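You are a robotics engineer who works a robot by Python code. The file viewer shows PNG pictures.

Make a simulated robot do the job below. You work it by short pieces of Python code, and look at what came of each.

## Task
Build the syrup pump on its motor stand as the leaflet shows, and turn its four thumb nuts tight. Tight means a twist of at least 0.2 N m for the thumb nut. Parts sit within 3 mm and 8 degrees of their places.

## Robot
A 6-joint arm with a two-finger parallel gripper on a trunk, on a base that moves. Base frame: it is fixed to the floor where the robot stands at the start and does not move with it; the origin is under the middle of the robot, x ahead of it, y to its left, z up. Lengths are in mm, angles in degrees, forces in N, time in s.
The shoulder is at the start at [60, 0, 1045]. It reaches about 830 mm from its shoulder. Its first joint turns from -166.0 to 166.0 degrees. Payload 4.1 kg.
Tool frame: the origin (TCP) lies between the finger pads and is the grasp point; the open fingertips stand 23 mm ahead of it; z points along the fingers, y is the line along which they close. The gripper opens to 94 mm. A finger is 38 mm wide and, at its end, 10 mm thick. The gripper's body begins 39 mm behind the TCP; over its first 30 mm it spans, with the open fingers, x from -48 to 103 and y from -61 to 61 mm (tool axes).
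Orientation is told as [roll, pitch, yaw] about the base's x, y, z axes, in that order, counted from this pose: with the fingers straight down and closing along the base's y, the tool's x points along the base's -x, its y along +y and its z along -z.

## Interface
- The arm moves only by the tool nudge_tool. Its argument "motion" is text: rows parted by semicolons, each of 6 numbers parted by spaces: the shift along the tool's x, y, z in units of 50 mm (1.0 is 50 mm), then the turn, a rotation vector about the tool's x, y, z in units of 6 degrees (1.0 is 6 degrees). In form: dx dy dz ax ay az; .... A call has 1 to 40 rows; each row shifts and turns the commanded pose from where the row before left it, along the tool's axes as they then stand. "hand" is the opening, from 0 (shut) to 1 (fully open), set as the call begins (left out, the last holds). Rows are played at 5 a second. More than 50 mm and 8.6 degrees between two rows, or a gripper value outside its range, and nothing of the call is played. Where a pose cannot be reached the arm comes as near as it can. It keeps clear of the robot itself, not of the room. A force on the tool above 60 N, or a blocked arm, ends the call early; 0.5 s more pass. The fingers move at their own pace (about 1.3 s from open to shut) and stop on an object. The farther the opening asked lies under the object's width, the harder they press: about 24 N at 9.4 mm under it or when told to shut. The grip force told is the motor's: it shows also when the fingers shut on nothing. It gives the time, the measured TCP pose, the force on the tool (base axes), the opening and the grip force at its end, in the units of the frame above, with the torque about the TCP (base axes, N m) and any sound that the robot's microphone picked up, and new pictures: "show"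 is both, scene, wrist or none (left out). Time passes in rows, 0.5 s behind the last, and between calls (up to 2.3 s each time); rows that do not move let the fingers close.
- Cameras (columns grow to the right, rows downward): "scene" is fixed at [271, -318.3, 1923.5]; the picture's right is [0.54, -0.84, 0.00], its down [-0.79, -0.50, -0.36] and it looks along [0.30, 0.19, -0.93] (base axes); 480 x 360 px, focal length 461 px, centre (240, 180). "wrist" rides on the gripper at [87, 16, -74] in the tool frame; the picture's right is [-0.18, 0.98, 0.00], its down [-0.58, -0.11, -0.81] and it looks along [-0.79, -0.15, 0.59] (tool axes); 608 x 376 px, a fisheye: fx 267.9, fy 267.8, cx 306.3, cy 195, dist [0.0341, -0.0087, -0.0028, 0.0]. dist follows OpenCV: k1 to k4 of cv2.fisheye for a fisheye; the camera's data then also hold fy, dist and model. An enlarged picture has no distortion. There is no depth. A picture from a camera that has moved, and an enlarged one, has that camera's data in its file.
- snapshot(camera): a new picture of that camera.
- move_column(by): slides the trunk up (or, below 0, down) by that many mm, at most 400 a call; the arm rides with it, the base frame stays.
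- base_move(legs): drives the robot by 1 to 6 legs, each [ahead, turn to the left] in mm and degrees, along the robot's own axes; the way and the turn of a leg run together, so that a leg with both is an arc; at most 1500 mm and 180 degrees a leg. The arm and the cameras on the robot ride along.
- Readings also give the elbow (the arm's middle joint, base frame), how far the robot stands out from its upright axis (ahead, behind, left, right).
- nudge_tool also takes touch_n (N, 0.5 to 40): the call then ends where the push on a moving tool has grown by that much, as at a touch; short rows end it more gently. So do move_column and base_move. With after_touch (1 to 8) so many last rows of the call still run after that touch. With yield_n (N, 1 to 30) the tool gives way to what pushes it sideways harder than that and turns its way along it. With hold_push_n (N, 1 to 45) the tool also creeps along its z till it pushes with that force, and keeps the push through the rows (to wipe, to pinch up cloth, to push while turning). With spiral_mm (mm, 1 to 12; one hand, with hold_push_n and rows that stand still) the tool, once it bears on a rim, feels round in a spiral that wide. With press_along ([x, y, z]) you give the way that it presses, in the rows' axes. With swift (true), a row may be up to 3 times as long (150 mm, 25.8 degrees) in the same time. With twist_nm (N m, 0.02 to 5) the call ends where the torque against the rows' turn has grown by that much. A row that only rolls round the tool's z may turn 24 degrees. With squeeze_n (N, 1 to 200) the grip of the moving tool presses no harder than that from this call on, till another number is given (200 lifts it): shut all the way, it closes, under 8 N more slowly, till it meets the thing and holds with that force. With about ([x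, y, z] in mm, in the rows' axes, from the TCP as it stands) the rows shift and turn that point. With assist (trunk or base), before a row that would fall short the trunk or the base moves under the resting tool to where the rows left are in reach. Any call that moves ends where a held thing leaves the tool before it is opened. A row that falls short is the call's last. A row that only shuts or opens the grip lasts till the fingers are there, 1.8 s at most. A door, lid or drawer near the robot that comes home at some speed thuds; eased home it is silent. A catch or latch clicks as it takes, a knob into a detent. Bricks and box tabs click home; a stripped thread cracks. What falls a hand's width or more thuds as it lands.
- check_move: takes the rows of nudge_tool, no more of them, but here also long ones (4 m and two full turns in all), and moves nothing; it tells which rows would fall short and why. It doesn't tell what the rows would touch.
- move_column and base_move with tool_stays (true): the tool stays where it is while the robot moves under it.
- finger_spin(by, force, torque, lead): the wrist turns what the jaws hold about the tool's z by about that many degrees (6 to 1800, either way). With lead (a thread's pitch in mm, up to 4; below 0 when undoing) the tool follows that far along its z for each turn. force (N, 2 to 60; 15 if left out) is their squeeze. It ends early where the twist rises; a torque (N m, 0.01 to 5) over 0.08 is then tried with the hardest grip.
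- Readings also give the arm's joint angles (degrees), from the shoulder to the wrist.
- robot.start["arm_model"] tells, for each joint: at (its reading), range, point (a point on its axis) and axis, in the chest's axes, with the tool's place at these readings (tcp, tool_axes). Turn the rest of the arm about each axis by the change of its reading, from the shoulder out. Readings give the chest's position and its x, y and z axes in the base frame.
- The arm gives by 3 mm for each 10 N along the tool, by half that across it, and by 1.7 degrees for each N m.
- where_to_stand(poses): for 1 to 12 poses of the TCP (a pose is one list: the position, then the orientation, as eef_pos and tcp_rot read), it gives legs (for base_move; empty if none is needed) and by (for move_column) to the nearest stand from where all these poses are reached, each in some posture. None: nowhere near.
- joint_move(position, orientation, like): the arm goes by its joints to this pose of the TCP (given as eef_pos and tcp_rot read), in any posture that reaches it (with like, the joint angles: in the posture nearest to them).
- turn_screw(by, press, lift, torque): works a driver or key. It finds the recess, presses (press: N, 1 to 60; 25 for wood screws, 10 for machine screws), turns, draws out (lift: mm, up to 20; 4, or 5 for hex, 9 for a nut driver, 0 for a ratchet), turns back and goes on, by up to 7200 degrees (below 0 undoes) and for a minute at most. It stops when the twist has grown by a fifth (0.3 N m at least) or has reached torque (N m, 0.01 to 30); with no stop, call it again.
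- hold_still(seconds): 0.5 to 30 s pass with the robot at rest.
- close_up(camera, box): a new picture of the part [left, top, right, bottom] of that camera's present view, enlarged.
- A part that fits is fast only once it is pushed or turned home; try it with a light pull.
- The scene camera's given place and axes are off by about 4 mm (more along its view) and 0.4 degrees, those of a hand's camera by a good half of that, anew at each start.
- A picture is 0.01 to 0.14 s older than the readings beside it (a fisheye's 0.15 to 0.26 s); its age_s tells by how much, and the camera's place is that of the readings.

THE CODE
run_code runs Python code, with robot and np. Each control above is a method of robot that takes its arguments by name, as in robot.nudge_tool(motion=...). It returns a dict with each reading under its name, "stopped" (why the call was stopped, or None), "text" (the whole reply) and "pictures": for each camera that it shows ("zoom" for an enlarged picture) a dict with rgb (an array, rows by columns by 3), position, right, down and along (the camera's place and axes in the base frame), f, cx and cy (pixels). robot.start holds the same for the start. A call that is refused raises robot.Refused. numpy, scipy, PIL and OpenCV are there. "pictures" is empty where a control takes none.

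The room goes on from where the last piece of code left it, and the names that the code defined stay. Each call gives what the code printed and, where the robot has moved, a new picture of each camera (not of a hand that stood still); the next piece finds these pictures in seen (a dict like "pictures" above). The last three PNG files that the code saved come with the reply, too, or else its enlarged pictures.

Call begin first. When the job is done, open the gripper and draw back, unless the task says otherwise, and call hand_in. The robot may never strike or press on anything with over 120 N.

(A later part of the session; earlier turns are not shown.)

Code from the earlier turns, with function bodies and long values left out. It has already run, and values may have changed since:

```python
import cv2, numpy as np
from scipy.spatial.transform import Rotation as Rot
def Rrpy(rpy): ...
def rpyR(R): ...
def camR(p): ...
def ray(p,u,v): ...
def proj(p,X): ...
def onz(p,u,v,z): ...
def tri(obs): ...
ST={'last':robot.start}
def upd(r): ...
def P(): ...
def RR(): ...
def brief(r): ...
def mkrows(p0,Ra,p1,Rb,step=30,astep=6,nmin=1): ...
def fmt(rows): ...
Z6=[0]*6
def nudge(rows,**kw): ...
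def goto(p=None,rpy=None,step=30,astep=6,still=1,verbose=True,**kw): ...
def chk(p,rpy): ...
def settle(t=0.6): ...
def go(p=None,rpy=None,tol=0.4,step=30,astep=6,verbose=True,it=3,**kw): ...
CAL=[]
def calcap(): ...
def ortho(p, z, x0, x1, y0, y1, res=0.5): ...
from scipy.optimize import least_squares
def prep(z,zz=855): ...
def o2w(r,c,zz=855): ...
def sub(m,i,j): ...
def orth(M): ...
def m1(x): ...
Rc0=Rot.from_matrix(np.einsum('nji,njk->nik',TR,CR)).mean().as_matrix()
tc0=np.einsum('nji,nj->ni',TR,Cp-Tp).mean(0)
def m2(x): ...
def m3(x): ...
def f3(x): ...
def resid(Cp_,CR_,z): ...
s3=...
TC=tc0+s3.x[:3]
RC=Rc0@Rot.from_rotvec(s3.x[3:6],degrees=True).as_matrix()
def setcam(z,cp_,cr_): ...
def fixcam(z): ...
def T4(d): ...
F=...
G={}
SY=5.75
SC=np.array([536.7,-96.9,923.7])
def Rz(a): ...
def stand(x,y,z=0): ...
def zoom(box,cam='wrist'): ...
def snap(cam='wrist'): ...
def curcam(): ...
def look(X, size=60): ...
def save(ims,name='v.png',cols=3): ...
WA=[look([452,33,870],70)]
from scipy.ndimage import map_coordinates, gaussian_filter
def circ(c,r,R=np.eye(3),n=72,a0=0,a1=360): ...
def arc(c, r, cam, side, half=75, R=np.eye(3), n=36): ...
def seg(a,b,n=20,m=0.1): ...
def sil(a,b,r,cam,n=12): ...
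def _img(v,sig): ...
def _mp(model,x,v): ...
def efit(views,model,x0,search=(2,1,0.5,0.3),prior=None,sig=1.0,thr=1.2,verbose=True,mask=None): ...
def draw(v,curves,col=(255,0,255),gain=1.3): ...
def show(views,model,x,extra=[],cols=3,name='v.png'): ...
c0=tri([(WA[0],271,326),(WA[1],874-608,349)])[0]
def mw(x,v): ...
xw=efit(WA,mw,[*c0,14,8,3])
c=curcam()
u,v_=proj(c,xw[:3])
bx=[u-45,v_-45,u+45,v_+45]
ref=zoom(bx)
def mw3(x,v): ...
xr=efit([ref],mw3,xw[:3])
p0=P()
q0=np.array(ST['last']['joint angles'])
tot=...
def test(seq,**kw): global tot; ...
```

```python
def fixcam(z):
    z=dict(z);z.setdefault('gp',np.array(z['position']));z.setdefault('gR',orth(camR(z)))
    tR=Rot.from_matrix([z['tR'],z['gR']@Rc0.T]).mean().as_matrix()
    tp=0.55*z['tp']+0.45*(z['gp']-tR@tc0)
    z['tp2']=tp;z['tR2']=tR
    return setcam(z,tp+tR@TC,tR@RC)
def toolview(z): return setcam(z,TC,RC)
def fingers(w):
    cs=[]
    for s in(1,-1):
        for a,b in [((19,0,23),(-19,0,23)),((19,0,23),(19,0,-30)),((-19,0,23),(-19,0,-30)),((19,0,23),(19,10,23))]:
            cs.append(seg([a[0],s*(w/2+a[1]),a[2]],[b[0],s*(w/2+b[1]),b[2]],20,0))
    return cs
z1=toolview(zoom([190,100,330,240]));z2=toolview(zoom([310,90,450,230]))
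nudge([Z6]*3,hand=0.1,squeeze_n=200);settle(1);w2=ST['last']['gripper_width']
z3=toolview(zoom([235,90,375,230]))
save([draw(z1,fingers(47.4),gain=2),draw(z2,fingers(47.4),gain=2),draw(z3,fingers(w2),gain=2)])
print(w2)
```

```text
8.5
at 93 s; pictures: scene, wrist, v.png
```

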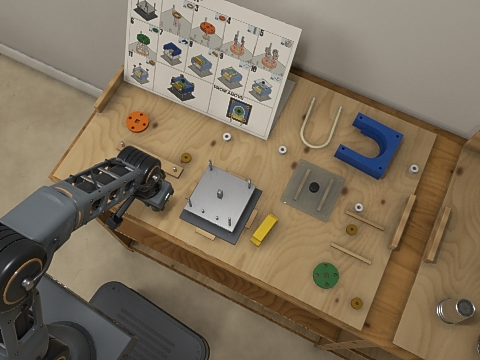

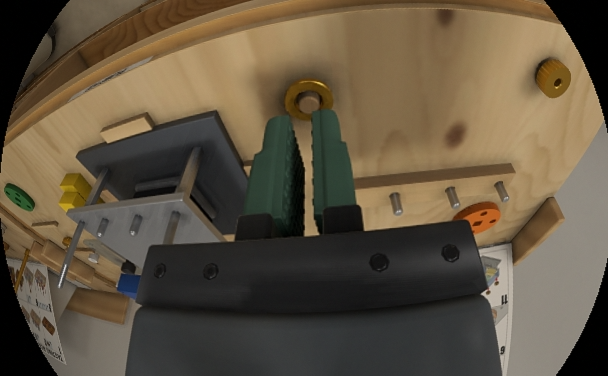

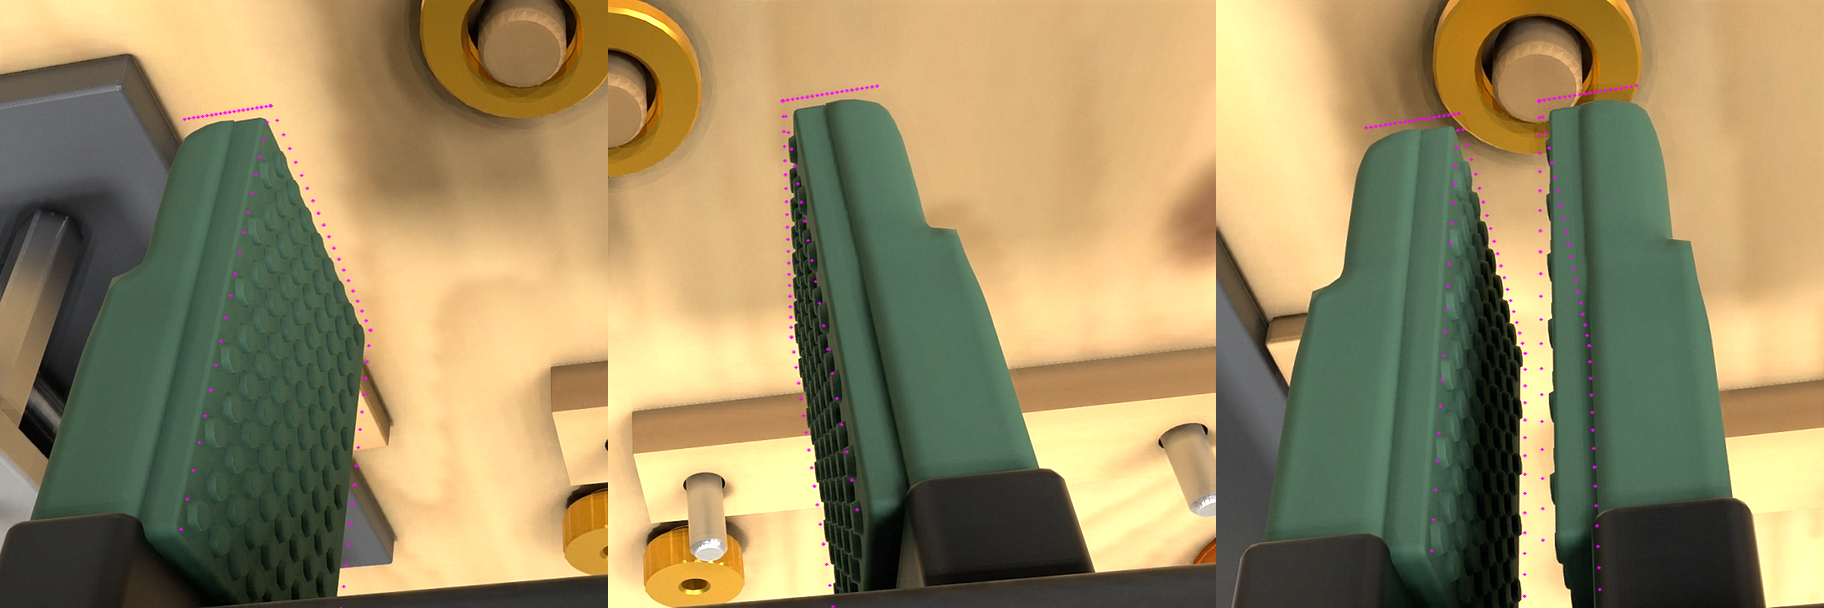

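```python
def est():
    z=snap();return z['tp2'],z['tR2']
def rel(d=(0,0,0),rv=(0,0,0),step=20,astep=6,still=2,st=0.5,verbose=False,**kw):
    # shift d (base axes, mm) and turn rv (base axes, degrees) from the commanded pose
    Ra=RR();Rb=Rot.from_rotvec(rv,degrees=True).as_matrix()@Ra
    r=nudge(mkrows(np.zeros(3),Ra,np.array(d,float),Rb,step,astep)+[Z6]*still,**kw)
    if verbose or r['stopped']: brief(r)
    if st: settle(st)
    return r
def go(p=None,rpy=None,step=30,astep=6,it=1,tol=0.9,verbose=True,**kw):
    for i in range(it):
        p0,Ra=est()
        p=p0 if p is None else np.array(p,float)
        Rb=Ra if rpy is None else (np.array(rpy) if np.shape(rpy)==(3,3) else Rrpy(rpy))
        if i and np.linalg.norm(p-p0)<tol and np.degrees(Rot.from_matrix(Ra.T@Rb).magnitude())<0.2: break
        if i and np.linalg.norm(p-p0)>8: print('far off');break
        rows=mkrows(p0,Ra,p,Rb,step,astep)+[Z6]*2
        while len(rows)>40:
            r=nudge(rows[:30],**kw);rows=rows[30:]
            if r['stopped']: brief(r);return r
        r=nudge(rows,**kw)
        if r['stopped']: brief(r);return r
        settle(0.5)
    if verbose: brief(ST['last'])
    return r
go([450,95,930],[0,0,SY])
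go([450,95,895],[0,0,SY],it=2)
for k in range(3):
    f0=np.array(settle(1)['wrist_force'])
    r=rel([0,0,-14],step=1,touch_n=3,still=0,st=0)
    if k==0: print(r['text'])
    f=np.array(settle(1)['wrist_force']);print(est()[0],f-f0)
    rel([0,0,6])
```

```text
t 94.9 pos [449.7, 94.6, 930.2] rot [-0.1, -0.2, 5.8] F [0.1, -0.3, 0.0] M [-0.06, -0.02, 0.0] w 8.5 gf 0.0 stop None
t 97.5 pos [451.2, 92.9, 893.4] rot [0.2, 0.5, 5.8] F [-1.0, 0.1, 1.1] M [0.01, 0.0, -0.01] w 8.5 gf 0.0 stop None
t 101.5 pos [450.3, 94.1, 884.5] rot [0.2, 0.5, 5.8] F [0.0, -0.2, 0.1] M [0.0, -0.03, -0.02] w 8.5 gf 0.1 stop stopped in row 13: the force on the tool changed by as much as was asked; the commanded pose now lies on the row's line, as far along as the tool got
time: 101.5
eef_pos: [450.3, 94.1, 884.5]
tcp_rot: [0.2, 0.5, 5.8]
wrist_force: [0.0, -0.2, 0.1]
moment: [0.0, -0.03, -0.02]
gripper_width: 8.5
grasp_force: 0.1
joint angles: [-13.5, 26.3, 0.0, 116.5, 0.4, 37.6, 7.4]
elbow: [226.1, 40.6, 1308.7]
joints allow a turn about the tool's z of: [160.0, -180.0]
trunk travel left (down, up): [-475.0, 115.0]
robot x, y, heading: [-1.4, -3.4, 0.1]
stands out: [504.0, 255.0, 269.0, 268.0]
chest position: [-1.4, -0.4, 1044.8]
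chest axes: [[1.0, 0.0, 0.0], [0.0, 1.0, -0.0001], [0.0, 0.0001, 1.0]]
stopped in row 13: the force on the tool changed by as much as was asked; the commanded pose now lies on the row's line, as far along as the tool got
[450.09  94.32 884.67] [-0.4  0.3 -1. ]
t 107.0 pos [450.1, 94.8, 884.7] rot [0.2, 0.5, 5.8] F [1.0, 0.3, -0.3] M [0.01, 0.02, 0.02] w 8.5 gf 0.0 stop stopped in row 9: the force on the tool changed by as much as was asked; the commanded pose now lies on the row's line, as far along as the tool got
[450.39  95.41 885.  ] [-0.1  0.2  1.2]
t 112.4 pos [450.8, 95.8, 885.2] rot [0.2, 0.5, 5.8] F [-0.6, -0.5, 0.2] M [-0.03, -0.03, -0.02] w 8.5 gf 0.2 stop stopped in row 9: the force on the tool changed by as much as was asked; the commanded pose now lies on the row's line, as far along as the tool got
[450.86  96.19 885.27] [-0.5 -0.3 -1.2]
at 115 s; pictures: scene, wrist
```

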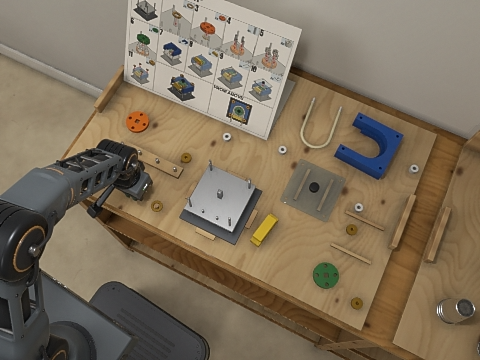

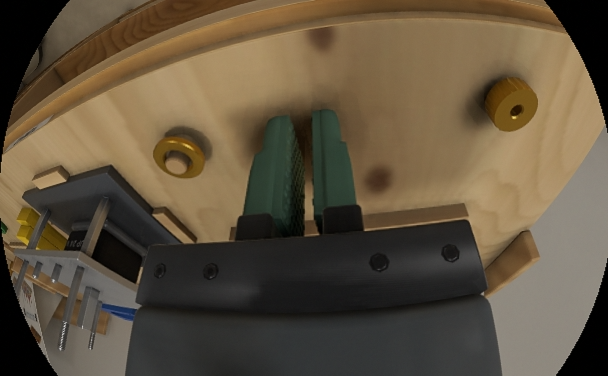

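```python
ZT=862.0
Tp=np.array([fixcam(c[0])['tp2'] for c in CAL]);TR=np.array([fixcam(c[0])['tR2'] for c in CAL])
def f3(x):
    v=x[7:].reshape(-1,6)
    r=resid(*m3(x))/0.1
    r=np.sign(r)*np.sqrt(2*(np.sqrt(1+r**2)-1))
    return np.r_[r,(v[:,:3]/0.38).ravel(),(v[:,3:]/0.04).ravel(),x[:3]/2.5,x[3:6]/0.3,(x[6]-ZT)/0.2]
s3=least_squares(f3,s3.x);cp,cr,z=m3(s3.x)
print(s3.x[:7],s3.x[7:].reshape(-1,6).std(0));J=s3.jac;print(np.sqrt(np.diag(np.linalg.inv(J.T@J)))[:7])
TC=tc0+s3.x[:3];RC=Rc0@Rot.from_rotvec(s3.x[3:6],degrees=True).as_matrix();print(TC)
CV=[[setcam(z,cp[i],cr[i]) for z in CAL[i]] for i in range(12)]
for k,d in F.items():
    G[k],e=T4(d);print(k,G[k],e)
def mst(x,v):
    c=x[:3];R=Rz(x[3]);h=x[4];s=x[5];W=lambda a,b,z=0:c+R@np.array([a,b,z])
    cs=[];cl=R.T@(v['position']-c)
    for a,b,nrm in [((-h,-h),(-h,h),(-1,0)),((h,-h),(h,h),(1,0)),((-h,-h),(h,-h),(0,-1)),((-h,h),(h,h),(0,1))]:
        if np.dot(R.T[:2]@(v['position']-SC),nrm)<55: cs.append(seg(W(*a),W(*b),30,0.05))
    for i in(1,-1):
        for j in(1,-1): cs+=sil(W(i*s,j*s,6),W(i*s,j*s,50),x[6],v,14)
    return cs
SC=np.array([536.7,-96.9,922.3])
VV=[CV[i][0] for i in range(12)]
xs=efit(VV,mst,[*SC,SY,61.2,49.5,3])
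show([VV[i] for i in(1,2,3,5,6,7)],mst,xs)
```

```text
[ -1.31  -0.79   3.    -0.25   0.03  -0.19 862.1 ] [0.38 0.38 0.35 0.04 0.04 0.03]
[0.39 0.26 0.57 0.02 0.05 0.04 0.19]
[ 87.11  15.59 -71.31]
cFL [469.68 -41.93 922.7 ] [0.17, 0.17]
cBL [591.15 -30.28 921.24] [0.48, 0.47, 1.51, 1.86]
cFR [ 481.25 -164.59  922.58] [0.48, 0.12, 0.27, 0.45]
cBR [ 603.63 -152.28  922.16] [0.72, 0.88, 0.18, 0.38]
sFL [481.99 -52.59 977.68] [0.04, 0.04]
sBL [580.59 -42.65 977.87] [0.16, 0.07, 0.16, 0.07]
sBR [ 590.7  -141.6   977.23] [0.48, 0.29, 0.39, 0.34]
sFR [ 491.67 -151.25  977.42] [0.36, 0.06, 0.42]
shaft [536.12 -97.23 959.4 ] [0.21, 0.38, 0.34, 0.71]
dL [484.78 -84.41 935.39] [0.03, 0.36, 0.29, 0.6]
dR [ 488.39 -119.95  935.19] [0.33, 0.4, 0.39, 0.67]
fit [536.19 -97.3  922.55   5.68  61.97  49.96   2.85] n 1989 med 0.065 inl 0.75
at 115 s; pictures: v.png
```

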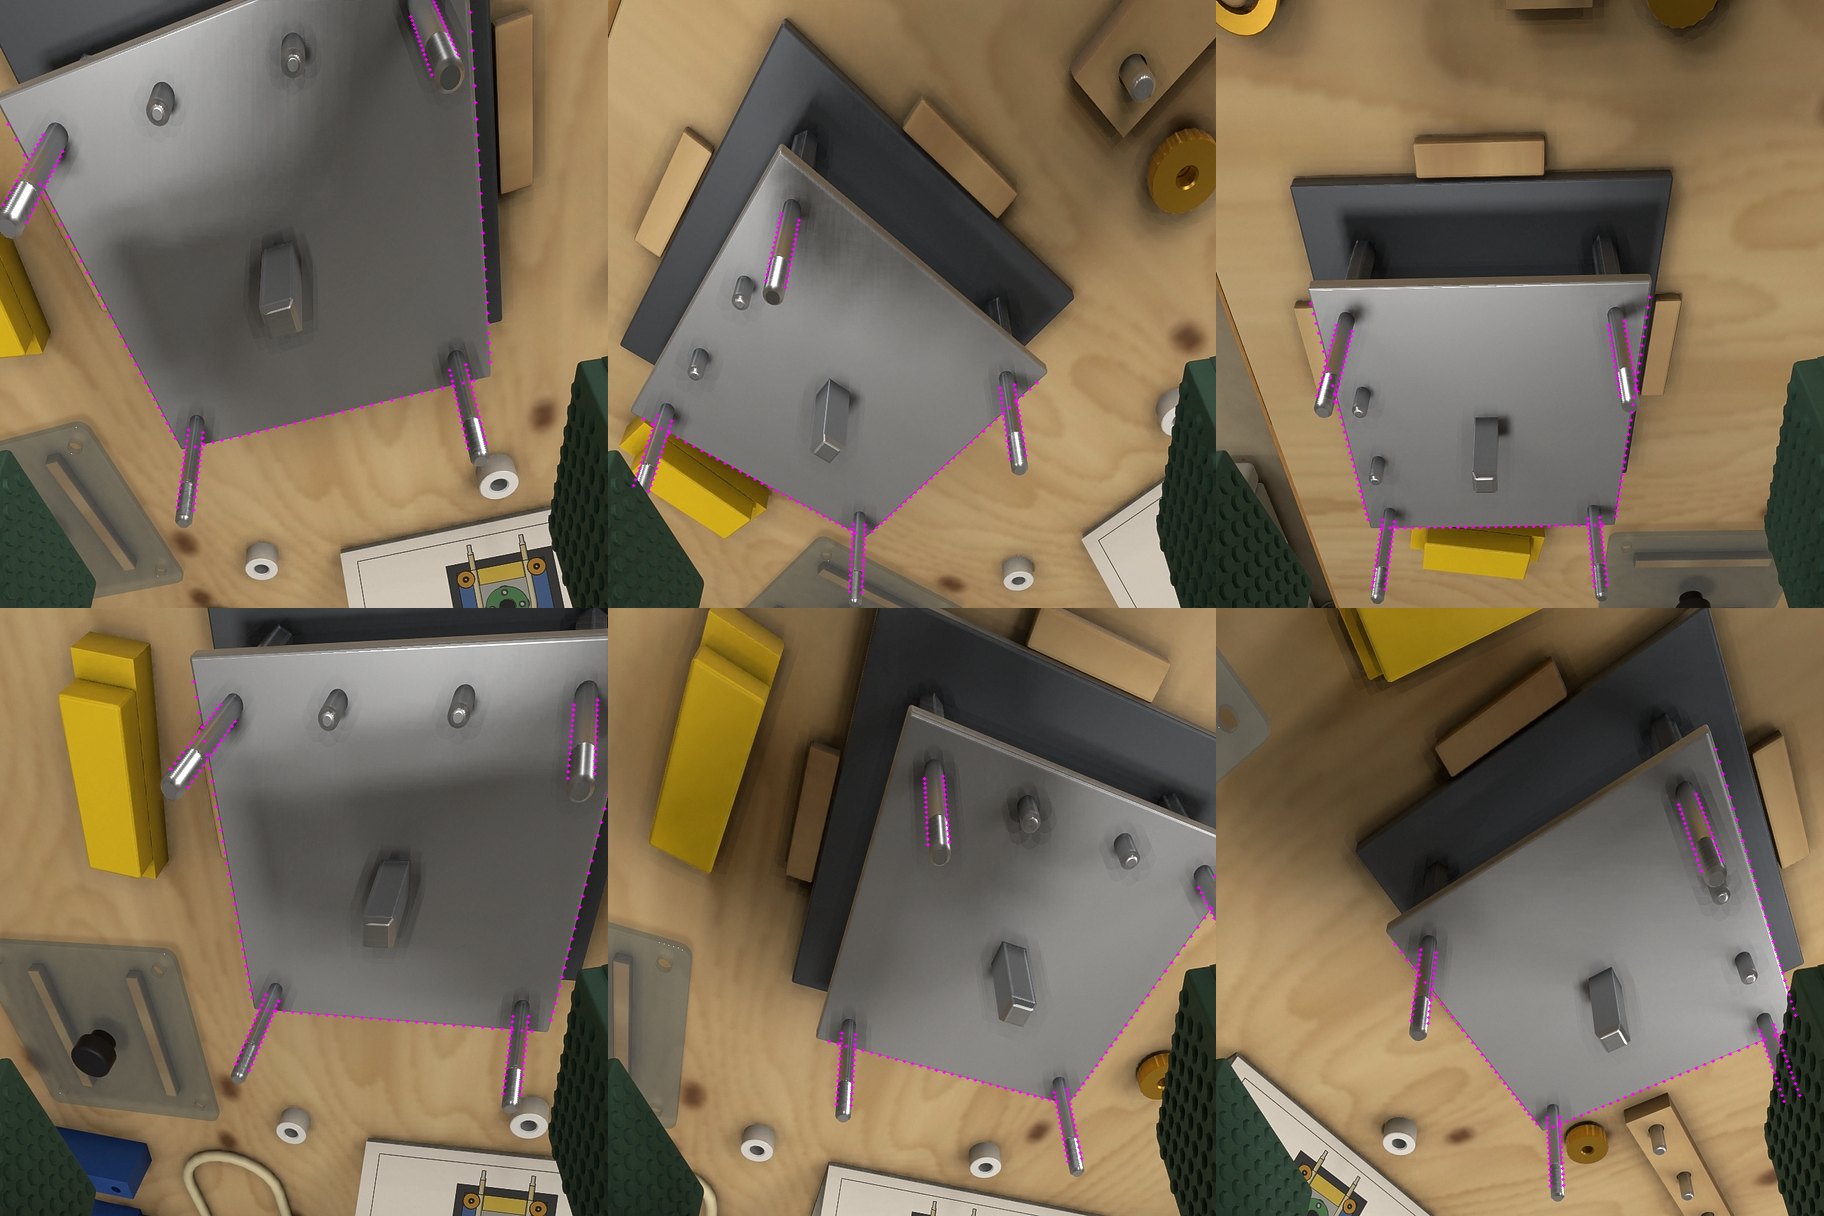

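```python
SC=np.array([536.2,-97.3,922.5]);SY=5.68
def hw(w): return float(np.clip((w+1.2)/97.25,0,1))
xw=efit([fixcam(w) for w in WA],mw,xw-[0,0,1.3,0,0,0])
go([450,95,930],[0,0,SY])
go([xw[0],xw[1],915],[0,0,SY],hand=hw(42))
v=look(xw[:3],55);x=efit([v],mw3,xw[:3],prior=[3,3,0.6]);d=x-v['tp2'];print(d)
rel([d[0],d[1],-10])
v2=look(xw[:3],55);x=efit([v2],mw3,xw[:3],prior=[3,3,0.6]);d=x-v2['tp2'];print(d,ST['last']['tcp_rot'])
show([v2],mw3,x)
```

```text
fit [448.52  28.38 871.62  14.1    7.68   2.9 ] n 216 med 0.048 inl 0.89
t 116.0 pos [449.3, 94.5, 929.9] rot [-0.1, -0.2, 5.8] F [-0.4, 0.0, 1.3] M [0.01, 0.01, 0.02] w 8.5 gf 0.0 stop None
t 117.7 pos [446.9, 29.3, 915.9] rot [0.0, -0.2, 5.3] F [-0.2, -0.3, 0.7] M [0.01, -0.04, 0.03] w 41.6 gf 0.0 stop None
fit [448.22  29.7  872.65] n 108 med 0.025 inl 0.99
[  0.98   0.48 -43.41]
fit [448.    29.04 872.  ] n 108 med 0.033 inl 0.97
[ -0.33  -0.46 -33.39] [0.0, -0.2, 5.3]
at 119 s; pictures: scene, wrist, v.png
```

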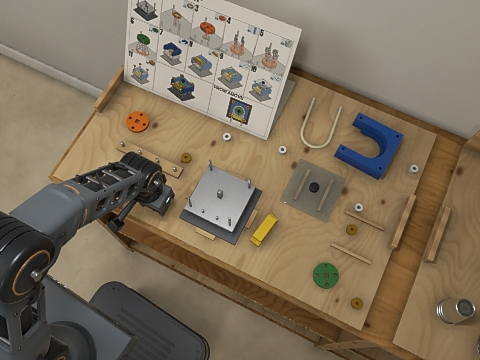

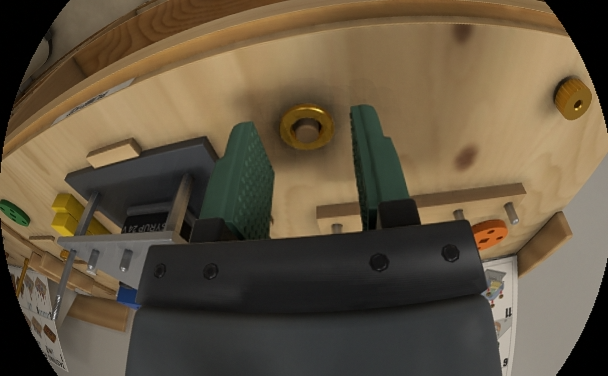

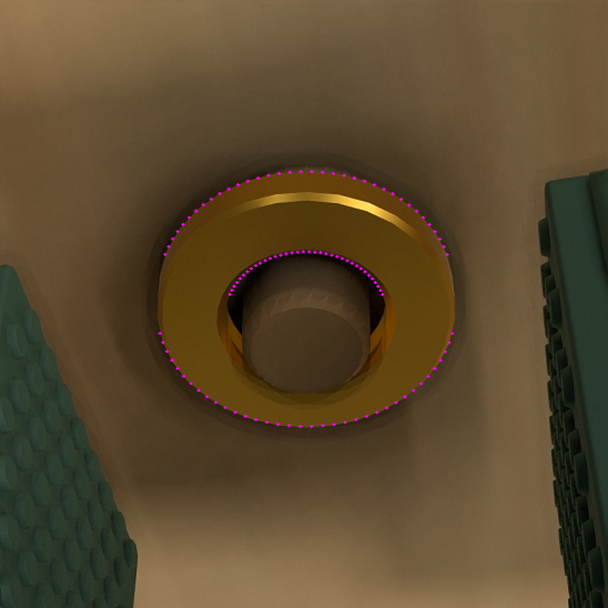

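```python
r=rel([d[0],d[1],-14.4],step=3,touch_n=4)
v=look(xw[:3],55);x=efit([v],mw3,xw[:3],prior=[3,3,0.6]);print(x-v['tp2'])
def grip(sq,n=8):
    r=nudge([Z6]*2,hand=0,squeeze_n=sq);r=settle(1.0);brief(r);return r
grip(12)
v1=look(xw[:3],55)
r=rel([0,0,14],step=2,touch_n=5,verbose=True)
v2=toolview(look(P()-[0,0,19],55))
def held(model):
    return model
FL=np.diag([-1.,1,-1])
def upview(z):
    # view in a frame that rides with the tool: origin TCP, x ahead (away from camera), z up
    return setcam(z,FL@TC,FL@RC)
v2=upview(v2);xh=efit([v2],mw3,[0,0,-19],prior=[3,3,0.6])
save([v1,draw(v2,mw3(xh,v2))])
```

```text
fit [447.98  29.07 872.71] n 108 med 0.034 inl 0.99
[ -0.39   0.36 -18.12]
t 123.4 pos [448.2, 29.2, 890.3] rot [0.0, -0.1, 5.3] F [-0.6, 0.5, 1.2] M [0.0, -0.01, 0.0] w 27.1 gf 12.4 stop None
t 125.4 pos [447.7, 28.8, 905.8] rot [0.0, -0.2, 5.3] F [-0.7, 0.4, 0.4] M [0.0, 0.01, -0.01] w 27.1 gf 11.7 stop None
fit [ -0.3    0.12 -18.1 ] n 108 med 0.018 inl 0.94
at 126 s; pictures: scene, wrist, v.png
```

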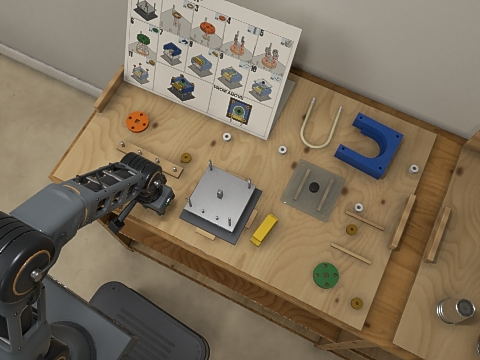

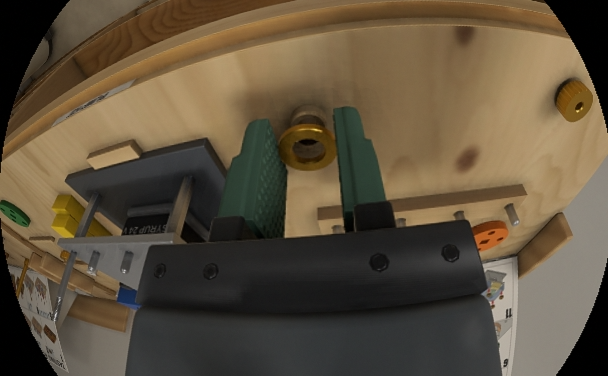

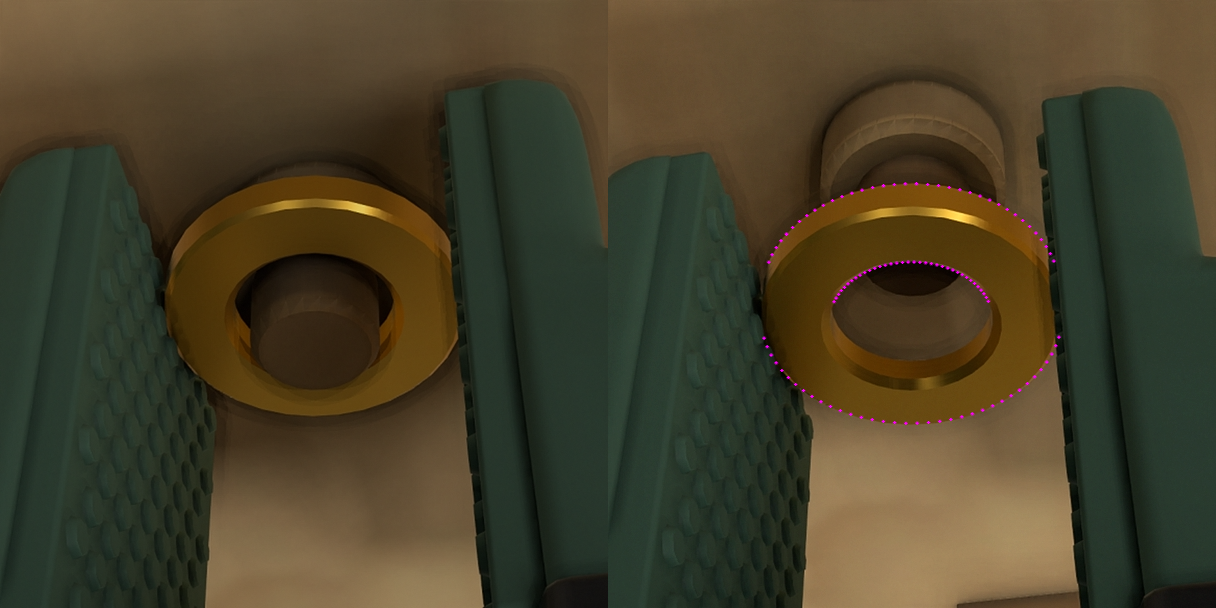

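```python
go([448,29,1020],[0,0,SY])
go([SC[0]+0.3,SC[1],1020],[0,0,SY])
va=zoom([215,0,405,190]);vb=look(stand(0,0,25),60)
go([SC[0]+0.3,SC[1],990],[0,0,SY],step=10)
vc=zoom([200,20,420,240]);vd=look(stand(0,0,30),60)
save([va,vb,vc,vd],cols=2)
```

```text
t 127.9 pos [447.3, 27.4, 1019.5] rot [0.4, -0.1, 5.8] F [0.5, -0.3, -0.2] M [-0.03, 0.01, 0.02] w 27.1 gf 11.7 stop None
t 130.0 pos [538.3, -97.0, 1020.9] rot [0.0, 0.4, 5.9] F [0.4, -0.4, 0.2] M [0.0, 0.01, -0.05] w 27.1 gf 11.9 stop None
t 131.8 pos [535.3, -96.8, 989.3] rot [-0.3, -0.4, 5.3] F [-0.4, 0.1, -0.2] M [0.03, 0.02, -0.03] w 27.1 gf 11.7 stop None
at 132 s; pictures: scene, wrist, v.png
```

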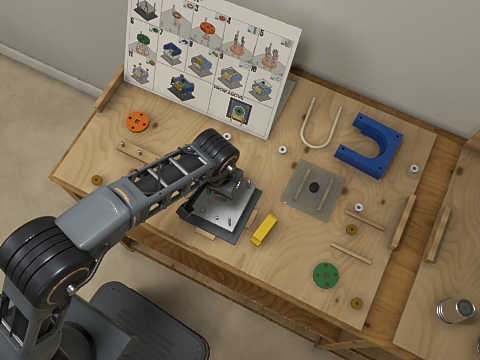

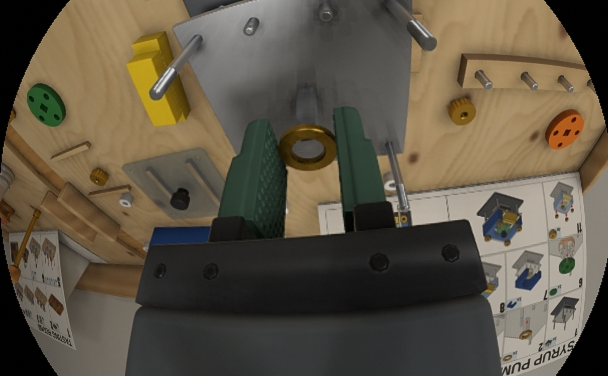

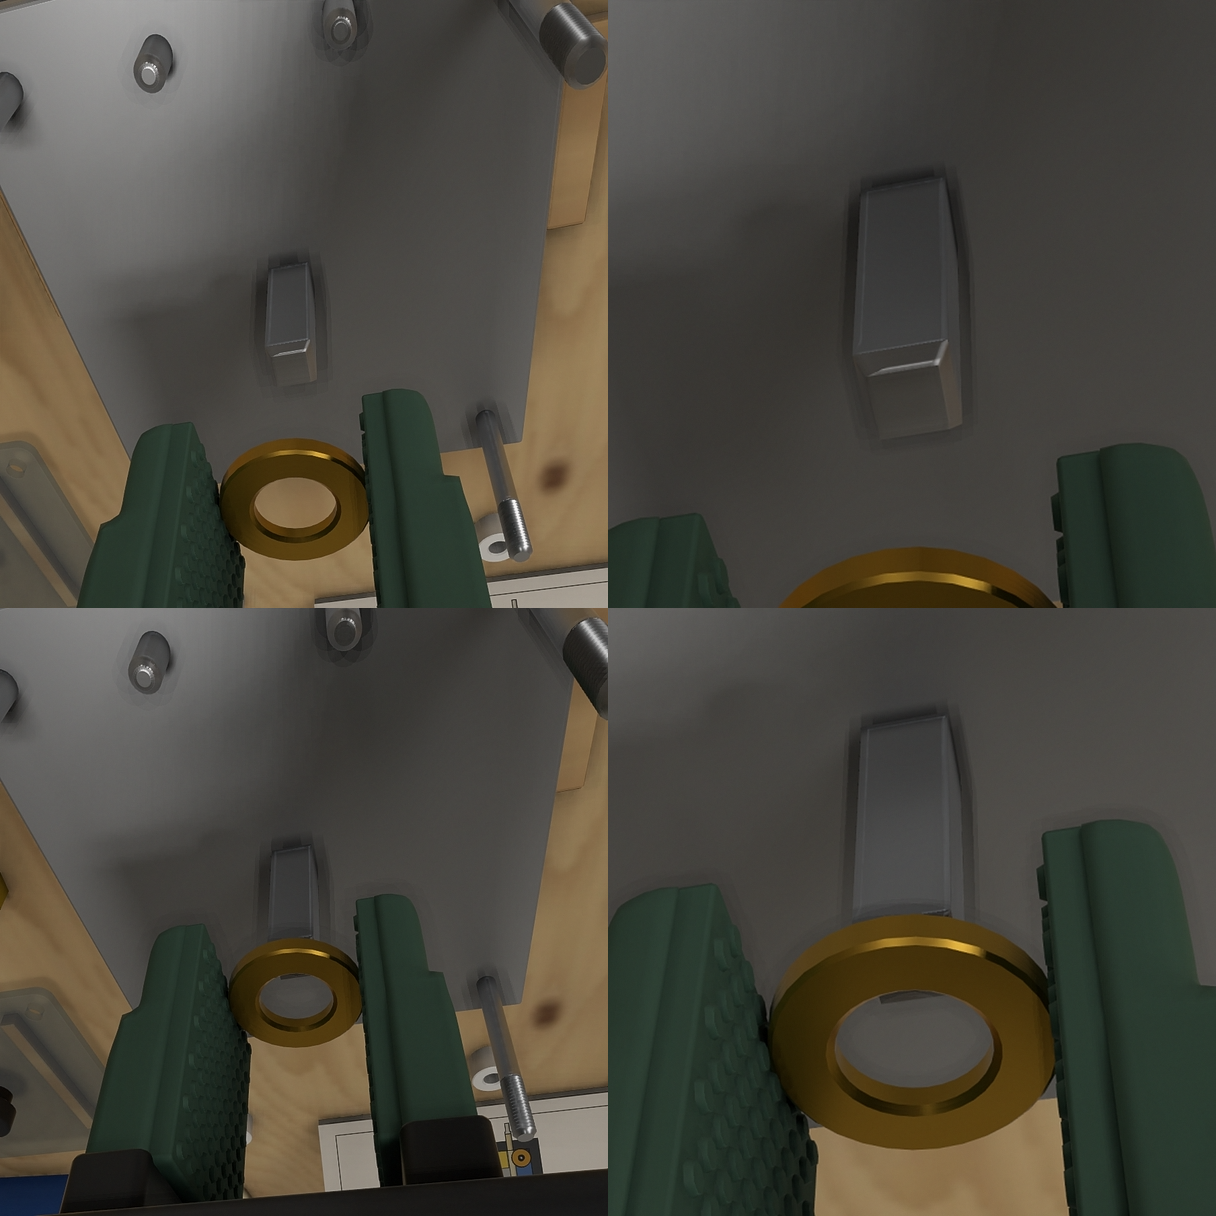

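```python
for rv in [(0.3,0,0),(0,0.4,0),(0,0,0.4),(0,0,0),(0,0.2,0),(0,-0.2,0)]:
    rel(rv=rv);p,R=est();print(rv,p,rpyR(R))
for d in [(0,0,5),(0,0,10),(0,0,20),(0,0,-20),(0,0,-10),(0,0,-5),(10,0,0),(-10,0,0)]:
    rel(d);p,R=est();print(d,p,rpyR(R))
```

```text
(0.3, 0, 0) [535.66 -96.86 989.22] [ 0.09 -0.1   5.36]
(0, 0.4, 0) [535.66 -96.87 989.22] [ 0.09 -0.1   5.36]
(0, 0, 0.4) [535.75 -96.54 989.32] [ 0.   -0.12  5.83]
(0, 0, 0) [535.75 -96.54 989.32] [ 0.   -0.12  5.83]
(0, 0.2, 0) [536.22 -96.83 989.27] [-0.08  0.34  5.74]
(0, -0.2, 0) [536.22 -96.83 989.32] [-0.08  0.34  5.74]
(0, 0, 5) [536.74 -97.32 994.68] [-0.08  0.3   5.79]
(0, 0, 10) [ 536.03  -96.55 1005.1 ] [-0.05  0.33  5.76]
(0, 0, 20) [ 536.66  -98.07 1024.25] [-0.1   0.3   5.79]
(0, 0, -20) [ 536.2   -97.77 1005.43] [ 0.09 -0.02  5.8 ]
(0, 0, -10) [537.   -97.49 994.1 ] [ 0.07 -0.06  5.82]
(0, 0, -5) [536.28 -97.47 990.83] [ 0.1  -0.01  5.76]
(10, 0, 0) [546.71 -97.16 989.9 ] [ 0.08 -0.    5.86]
(-10, 0, 0) [535.5  -96.66 989.36] [ 0.08 -0.    5.81]
at 149 s; pictures: scene, wrist
```

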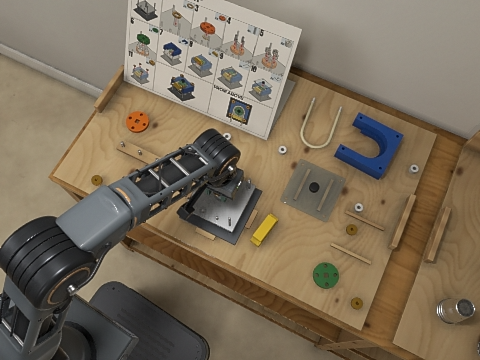

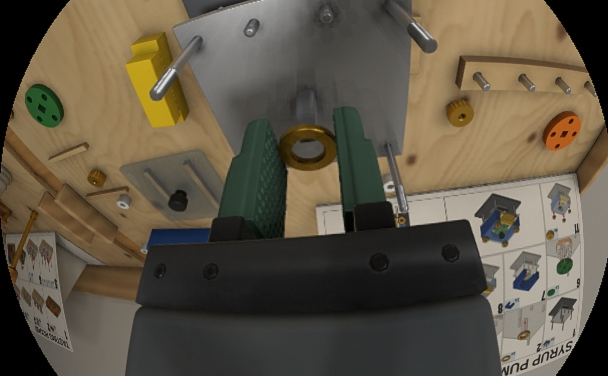

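```python
p,R=est();CM={'p':p.copy(),'R':Rrpy([0.05,0.05,5.8]),'n':2,'nr':5}
def nudge(rows,**kw):
    r=robot.nudge_tool(motion=fmt(rows),**kw);upd(r)
    special=any(k in kw for k in('hold_push_n','yield_n','spiral_mm','assist','about'))
    if r['stopped'] or special:
        turned=any(abs(np.array(w[3:])).max()>0.02 for w in rows) or 'yield_n' in kw
        CM['p']=P();CM['n']=0
        if turned: CM['R']=RR();CM['nr']=0
    else:
        for w in rows:
            CM['p']=CM['p']+CM['R']@np.array(w[:3])*50;CM['R']=CM['R']@Rot.from_rotvec(np.array(w[3:])*6,degrees=True).as_matrix()
    return r
def resetcm():
    p,R=est();CM.update(p=p.copy(),R=R.copy(),n=1,nr=1)
def track():
    p,R=est()
    if np.linalg.norm(p-CM['p'])>3: 
        if CM['n']: print('tracker off by',p-CM['p'])
        CM['n']=0
    CM['n']=min(CM['n']+1,5);CM['nr']=min(CM['nr']+1,8)
    CM['p']=CM['p']+(p-CM['p'])/CM['n']
    e=Rot.from_matrix(R@CM['R'].T).as_rotvec()
    if np.degrees(np.linalg.norm(e))>1.5: print('tracker turn off by',np.degrees(e));CM['nr']=1
    CM['R']=Rot.from_rotvec(e/CM['nr']).as_matrix()@CM['R']
def rel(d=(0,0,0),rv=(0,0,0),step=20,astep=6,still=2,st=0.5,verbose=False,**kw):
    Ra=CM['R'];Rb=Rot.from_rotvec(rv,degrees=True).as_matrix()@Ra
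    r=nudge(mkrows(np.zeros(3),Ra,np.array(d,float),Rb,step,astep)+[Z6]*still,**kw)
    if verbose or r['stopped']: brief(r)
    if st: settle(st)
    return r
def go(p=None,rpy=None,step=30,astep=6,verbose=True,**kw):
    p0,Ra=CM['p'],CM['R']
    p=p0 if p is None else np.array(p,float)
    Rb=Ra if rpy is None else (np.array(rpy) if np.shape(rpy)==(3,3) else Rrpy(rpy))
    rows=mkrows(p0,Ra,p,Rb,step,astep)+[Z6]*2
    while len(rows)>40:
        r=nudge(rows[:30],**kw);rows=rows[30:]
        if r['stopped']: break
    else: r=nudge(rows,**kw)
    settle(0.5);track()
    if r['stopped']: brief(r);raise RuntimeError('stopped')
    if verbose: brief(ST['last'])
    return r
def msh(x,v):
    c=x[:3];R=Rz(x[3]);s=x[4];W=lambda a,b,z=0:c+R@np.array([a,b,z]);cs=[]
    d=R.T@(v['position']-SC)
    K=[(1,1),(-1,1),(-1,-1),(1,-1)]
    an=[np.arctan2(np.cross(-d[:2],np.array(k)*5-d[:2]),np.dot(-d[:2],np.array(k)*5-d[:2])) for k in K]
    for k in (K[np.argmax(an)],K[np.argmin(an)]): cs.append(seg(W(k[0]*s,k[1]*s,-32),W(k[0]*s,k[1]*s,-5),14,0))
    t=x[5]
    for i in range(4): cs.append(seg(W(K[i][0]*t,K[i][1]*t),W(K[(i+1)%4][0]*t,K[(i+1)%4][1]*t),8,0.15))
    return cs
xsh=efit([VV[i] for i in (1,2,3,4,5,6,7,8,9,10)],msh,[SC[0],SC[1],959.4,SY,5,3.8],search=(1,0.6,0.4,0.3),sig=0.7)
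def crop(v,X,h=60,k=4):
    u,w=np.round(proj(v,X)).astype(int);z=dict((a,b) for a,b in v.items() if not a.startswith('_s'))
    M=np.array([[k,0,-(u-h)*k],[0,k,-(w-h)*k]],float)
    z['rgb']=cv2.warpAffine(v['rgb'],M,(2*h*k,2*h*k),flags=cv2.INTER_CUBIC);z['f']=v['f']*k;z['cx']=(v['cx']-(u-h))*k;z['cy']=(v['cy']-(w-h))*k
    return z
show([crop(VV[i],stand(0,0,22)) for i in(1,2,3,5,6,7)],msh,xsh)
```

```text
fit [536.25 -97.32 960.08   6.54   4.95   3.78] n 589 med 0.081 inl 0.63
at 149 s; pictures: v.png
```

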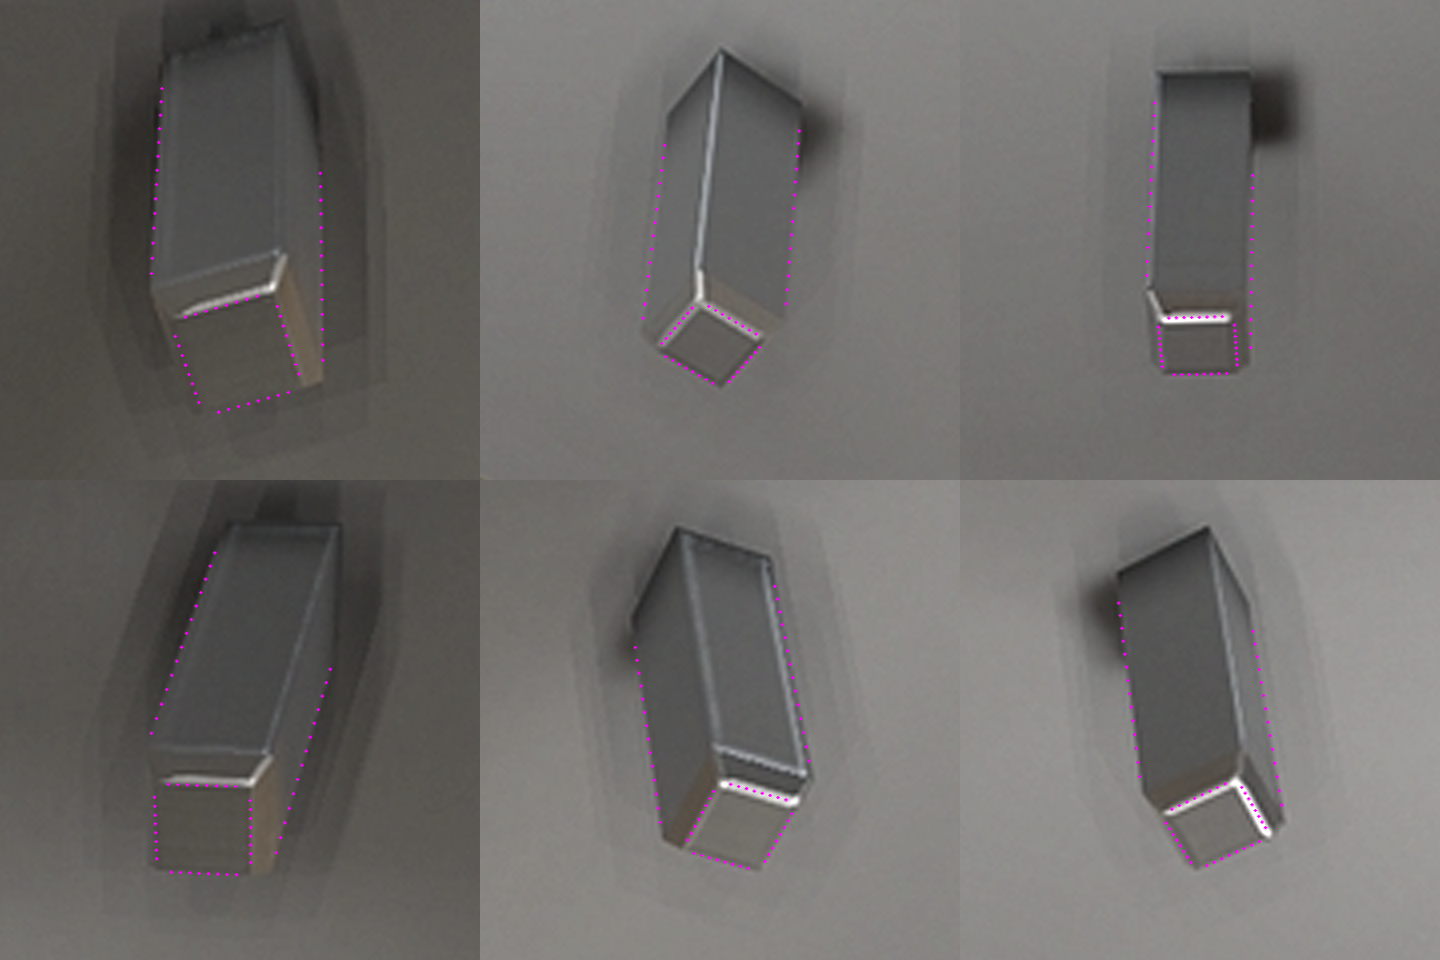

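```python
def raybox(o,Pn,lo,hi):
    d=Pn-o;d=np.where(abs(d)<1e-9,1e-9,d);t0=(np.array(lo)-o)/d;t1=(np.array(hi)-o)/d
    a=np.minimum(t0,t1).max(1);b=np.maximum(t0,t1).min(1);return (a<b)&(a<0.995)&(b>0)
def handmask(v,Pn,uv):
    if v.get('cam')!='wrist': return np.ones(len(Pn),bool)
    w=v.get('w',ST['last']['gripper_width'])/2
    Q=(Pn-v['position'])@camR(v)@RC.T+TC
    occ=raybox(TC,Q,[-19.3,w-0.3,-39],[19.3,w+15,23])|raybox(TC,Q,[-19.3,-w-15,-39],[19.3,-w+0.3,23])|raybox(TC,Q,[-48,-65,-70],[38,65,-35])
    return ~occ
_zoom0=zoom
def zoom(box,cam='wrist'):
    z=_zoom0(box,cam);z['w']=ST['last']['gripper_width'];return z
LOC={'z0':4,'edges':True,'dowels':True,'z1':50}
def mloc(x,v):
    dR=Rot.from_rotvec(x[3:6],degrees=True).as_matrix();o=v['tp2']
    W=lambda a,b,z=0:o+dR@(stand(a,b,z)-o)+x[:3]
    cs=[];h=62;cl=Rz(SY).T@(v['position']-SC)
    if LOC['edges']:
        for a,b,nrm in [((-h,-h),(-h,h),(-1,0)),((h,-h),(h,h),(1,0)),((-h,-h),(h,-h),(0,-1)),((-h,h),(h,h),(0,1))]:
            if np.dot(cl[:2],nrm)<58: cs.append(seg(W(*a),W(*b),40,0.03))
    for i in(1,-1):
        for j in(1,-1):
            cs+=sil(W(i*50,j*50,LOC['z0']),W(i*50,j*50,LOC['z1']),2.9,v,16)
    if LOC['dowels']:
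        for j in(1,-1): cs+=sil(W(-50,j*18,2),W(-50,j*18,9),3,v,6)
    return cs
def locate(boxes=([130,0,300,170],[300,0,480,180],[150,90,310,250],[320,90,480,250]),draw_=False,verbose=True,views=None):
    vs=views or [zoom(b) for b in boxes]
    x=efit(vs,mloc,np.zeros(6),search=(1.5,0.8,0.5,0.3),prior=[0.6,0.6,0.6,0.06,0.06,0.06],mask=handmask,verbose=verbose)
    if draw_: show(vs,mloc,x,cols=2)
    dR=Rot.from_rotvec(x[3:6],degrees=True).as_matrix()
    return vs[0]['tp2']-dR.T@x[:3],dR.T@vs[0]['tR2']
p,R=locate(draw_=True);print(p,rpyR(R))
print('washer centre',p+R@FL@xh,'shaft',SC)
```

```text
fit [-0.22  0.26 -0.27 -0.03 -0.02  0.  ] n 247 med 0.033 inl 0.84
[535.72 -96.92 989.63] [0.11 0.01 5.81]
washer centre [535.4  -96.79 971.53] shaft [536.2 -97.3 922.5]
at 149 s; pictures: v.png
```

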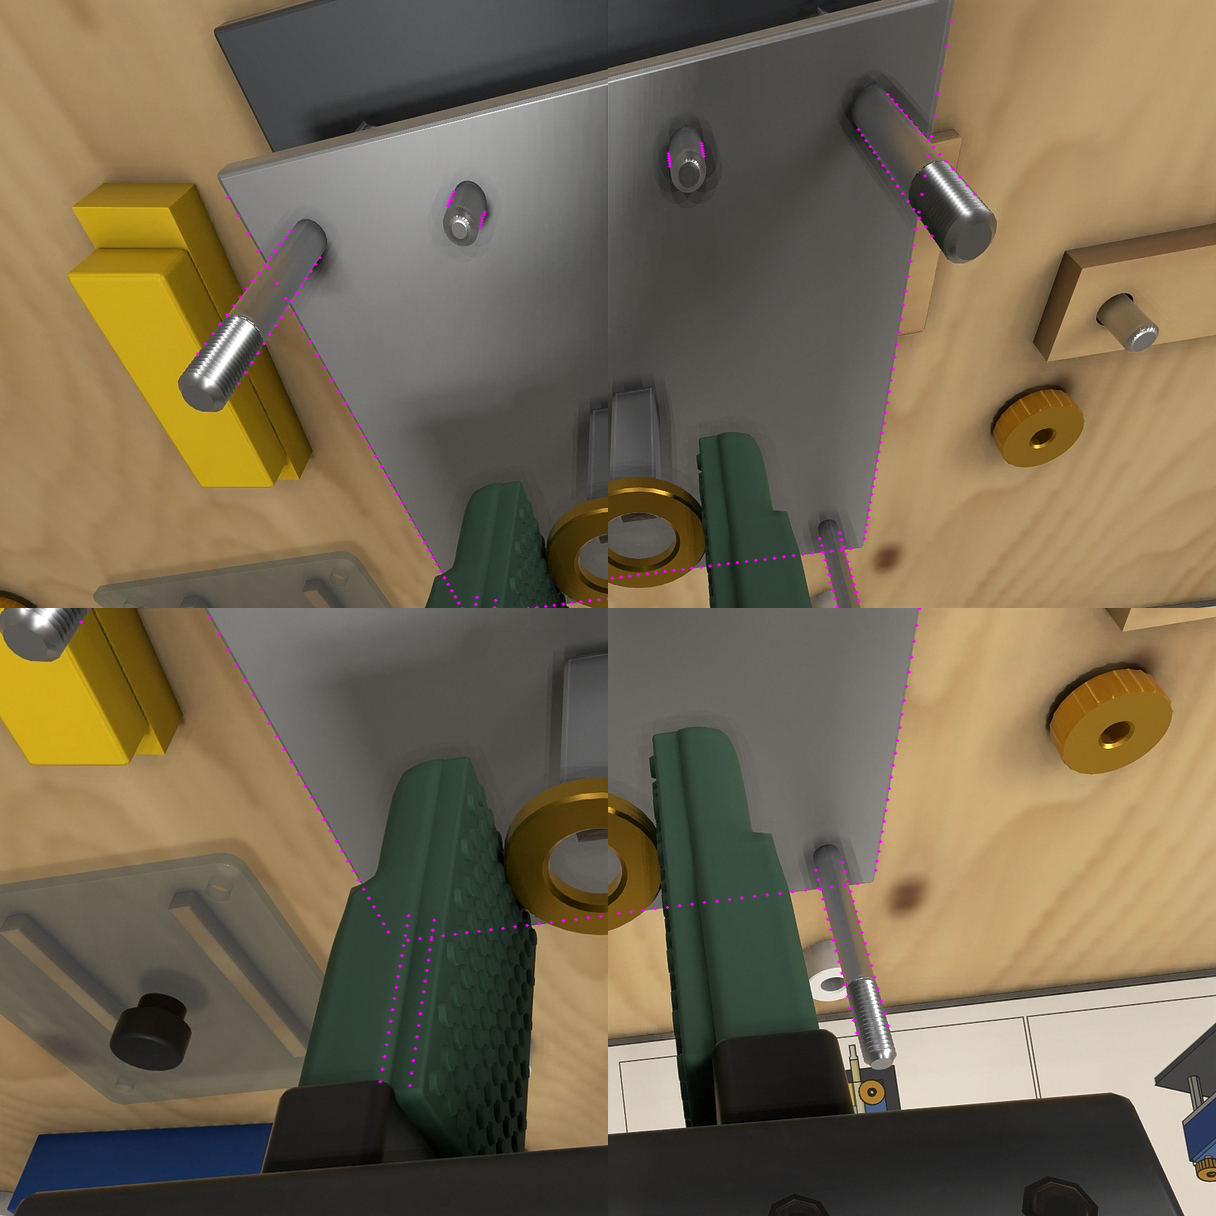

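```python
def align(xh,target,dz=0,tol=0.3,n=4,loc=locate,**kw):
    # xh: held point in the riding frame; target: world xy. Steps with a little z so that the arm does follow.
    for i in range(n+1):
        p,R=loc(verbose=False,**kw);q=p+R@FL@np.array(xh[:3]);e=np.array(target[:2])-q[:2]
        print('held at',q,'err',e,'rpy',rpyR(R))
        if (np.linalg.norm(e)<tol and dz==0) or i==n: return q,e
        rel([e[0],e[1],dz],step=5);dz=0
q,e=align(xh,SC,dz=-6)
if np.linalg.norm(e)<0.6:
    r=rel([0,0,-12],step=1.5,touch_n=3,verbose=True)
    a=look(stand(0,0,30),60);save([a])
```

```text
held at [535.4  -96.79 971.53] err [ 0.8  -0.51] rpy [0.11 0.01 5.81]
held at [536.26 -97.6  965.39] err [-0.06  0.3 ] rpy [0.12 0.01 5.81]
held at [536.25 -97.59 965.37] err [-0.05  0.29] rpy [0.12 0.01 5.81]
t 153.4 pos [537.5, -98.1, 972.1] rot [0.1, 0.0, 5.8] F [0.1, -0.4, -0.2] M [0.03, -0.02, 0.04] w 27.1 gf 11.7 stop None
at 154 s; pictures: scene, wrist, v.png
```

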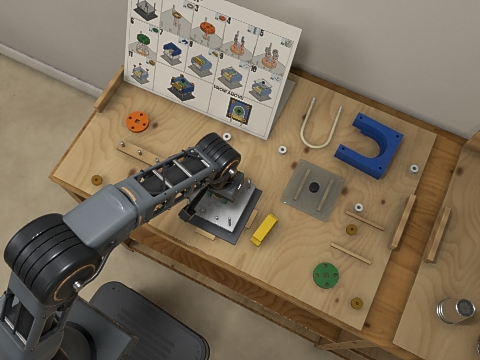

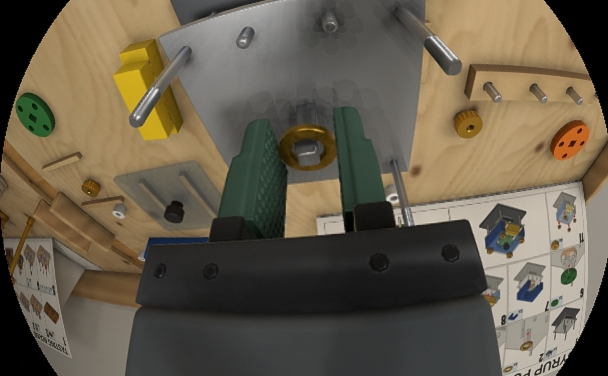

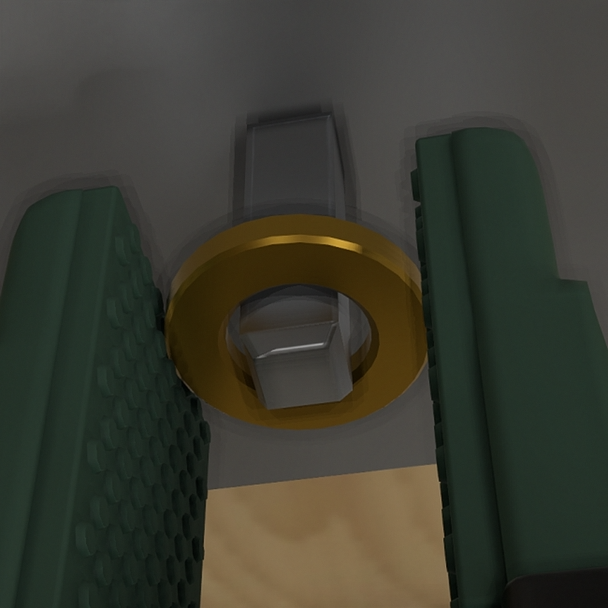

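```python
rel([0,0,-20],step=3,touch_n=3,verbose=True)
r=rel([0,0,-9],step=1,touch_n=3,still=0)
print(locate(verbose=False)[0])
nudge([Z6]*4,hand=hw(38));settle()
a=look(stand(0,0,10),60)
rel([0,0,30],step=10)
b=look(stand(0,0,10),60)
rel([0,0,50]);track()
save([a,b])
```

```text
t 155.9 pos [538.1, -97.5, 950.7] rot [0.1, 0.0, 5.8] F [0.3, 0.1, 0.2] M [-0.01, -0.01, 0.02] w 27.1 gf 11.8 stop None
t 158.7 pos [536.0, -98.6, 946.1] rot [0.1, 0.0, 5.8] F [0.3, 1.0, 0.1] M [0.01, 0.02, 0.04] w 27.1 gf 11.7 stop stopped in row 9: the force on the tool changed by as much as was asked; the commanded pose now lies on the row's line, as far along as the tool got
[536.99 -97.43 946.16]
at 164 s; pictures: scene, wrist, v.png
```

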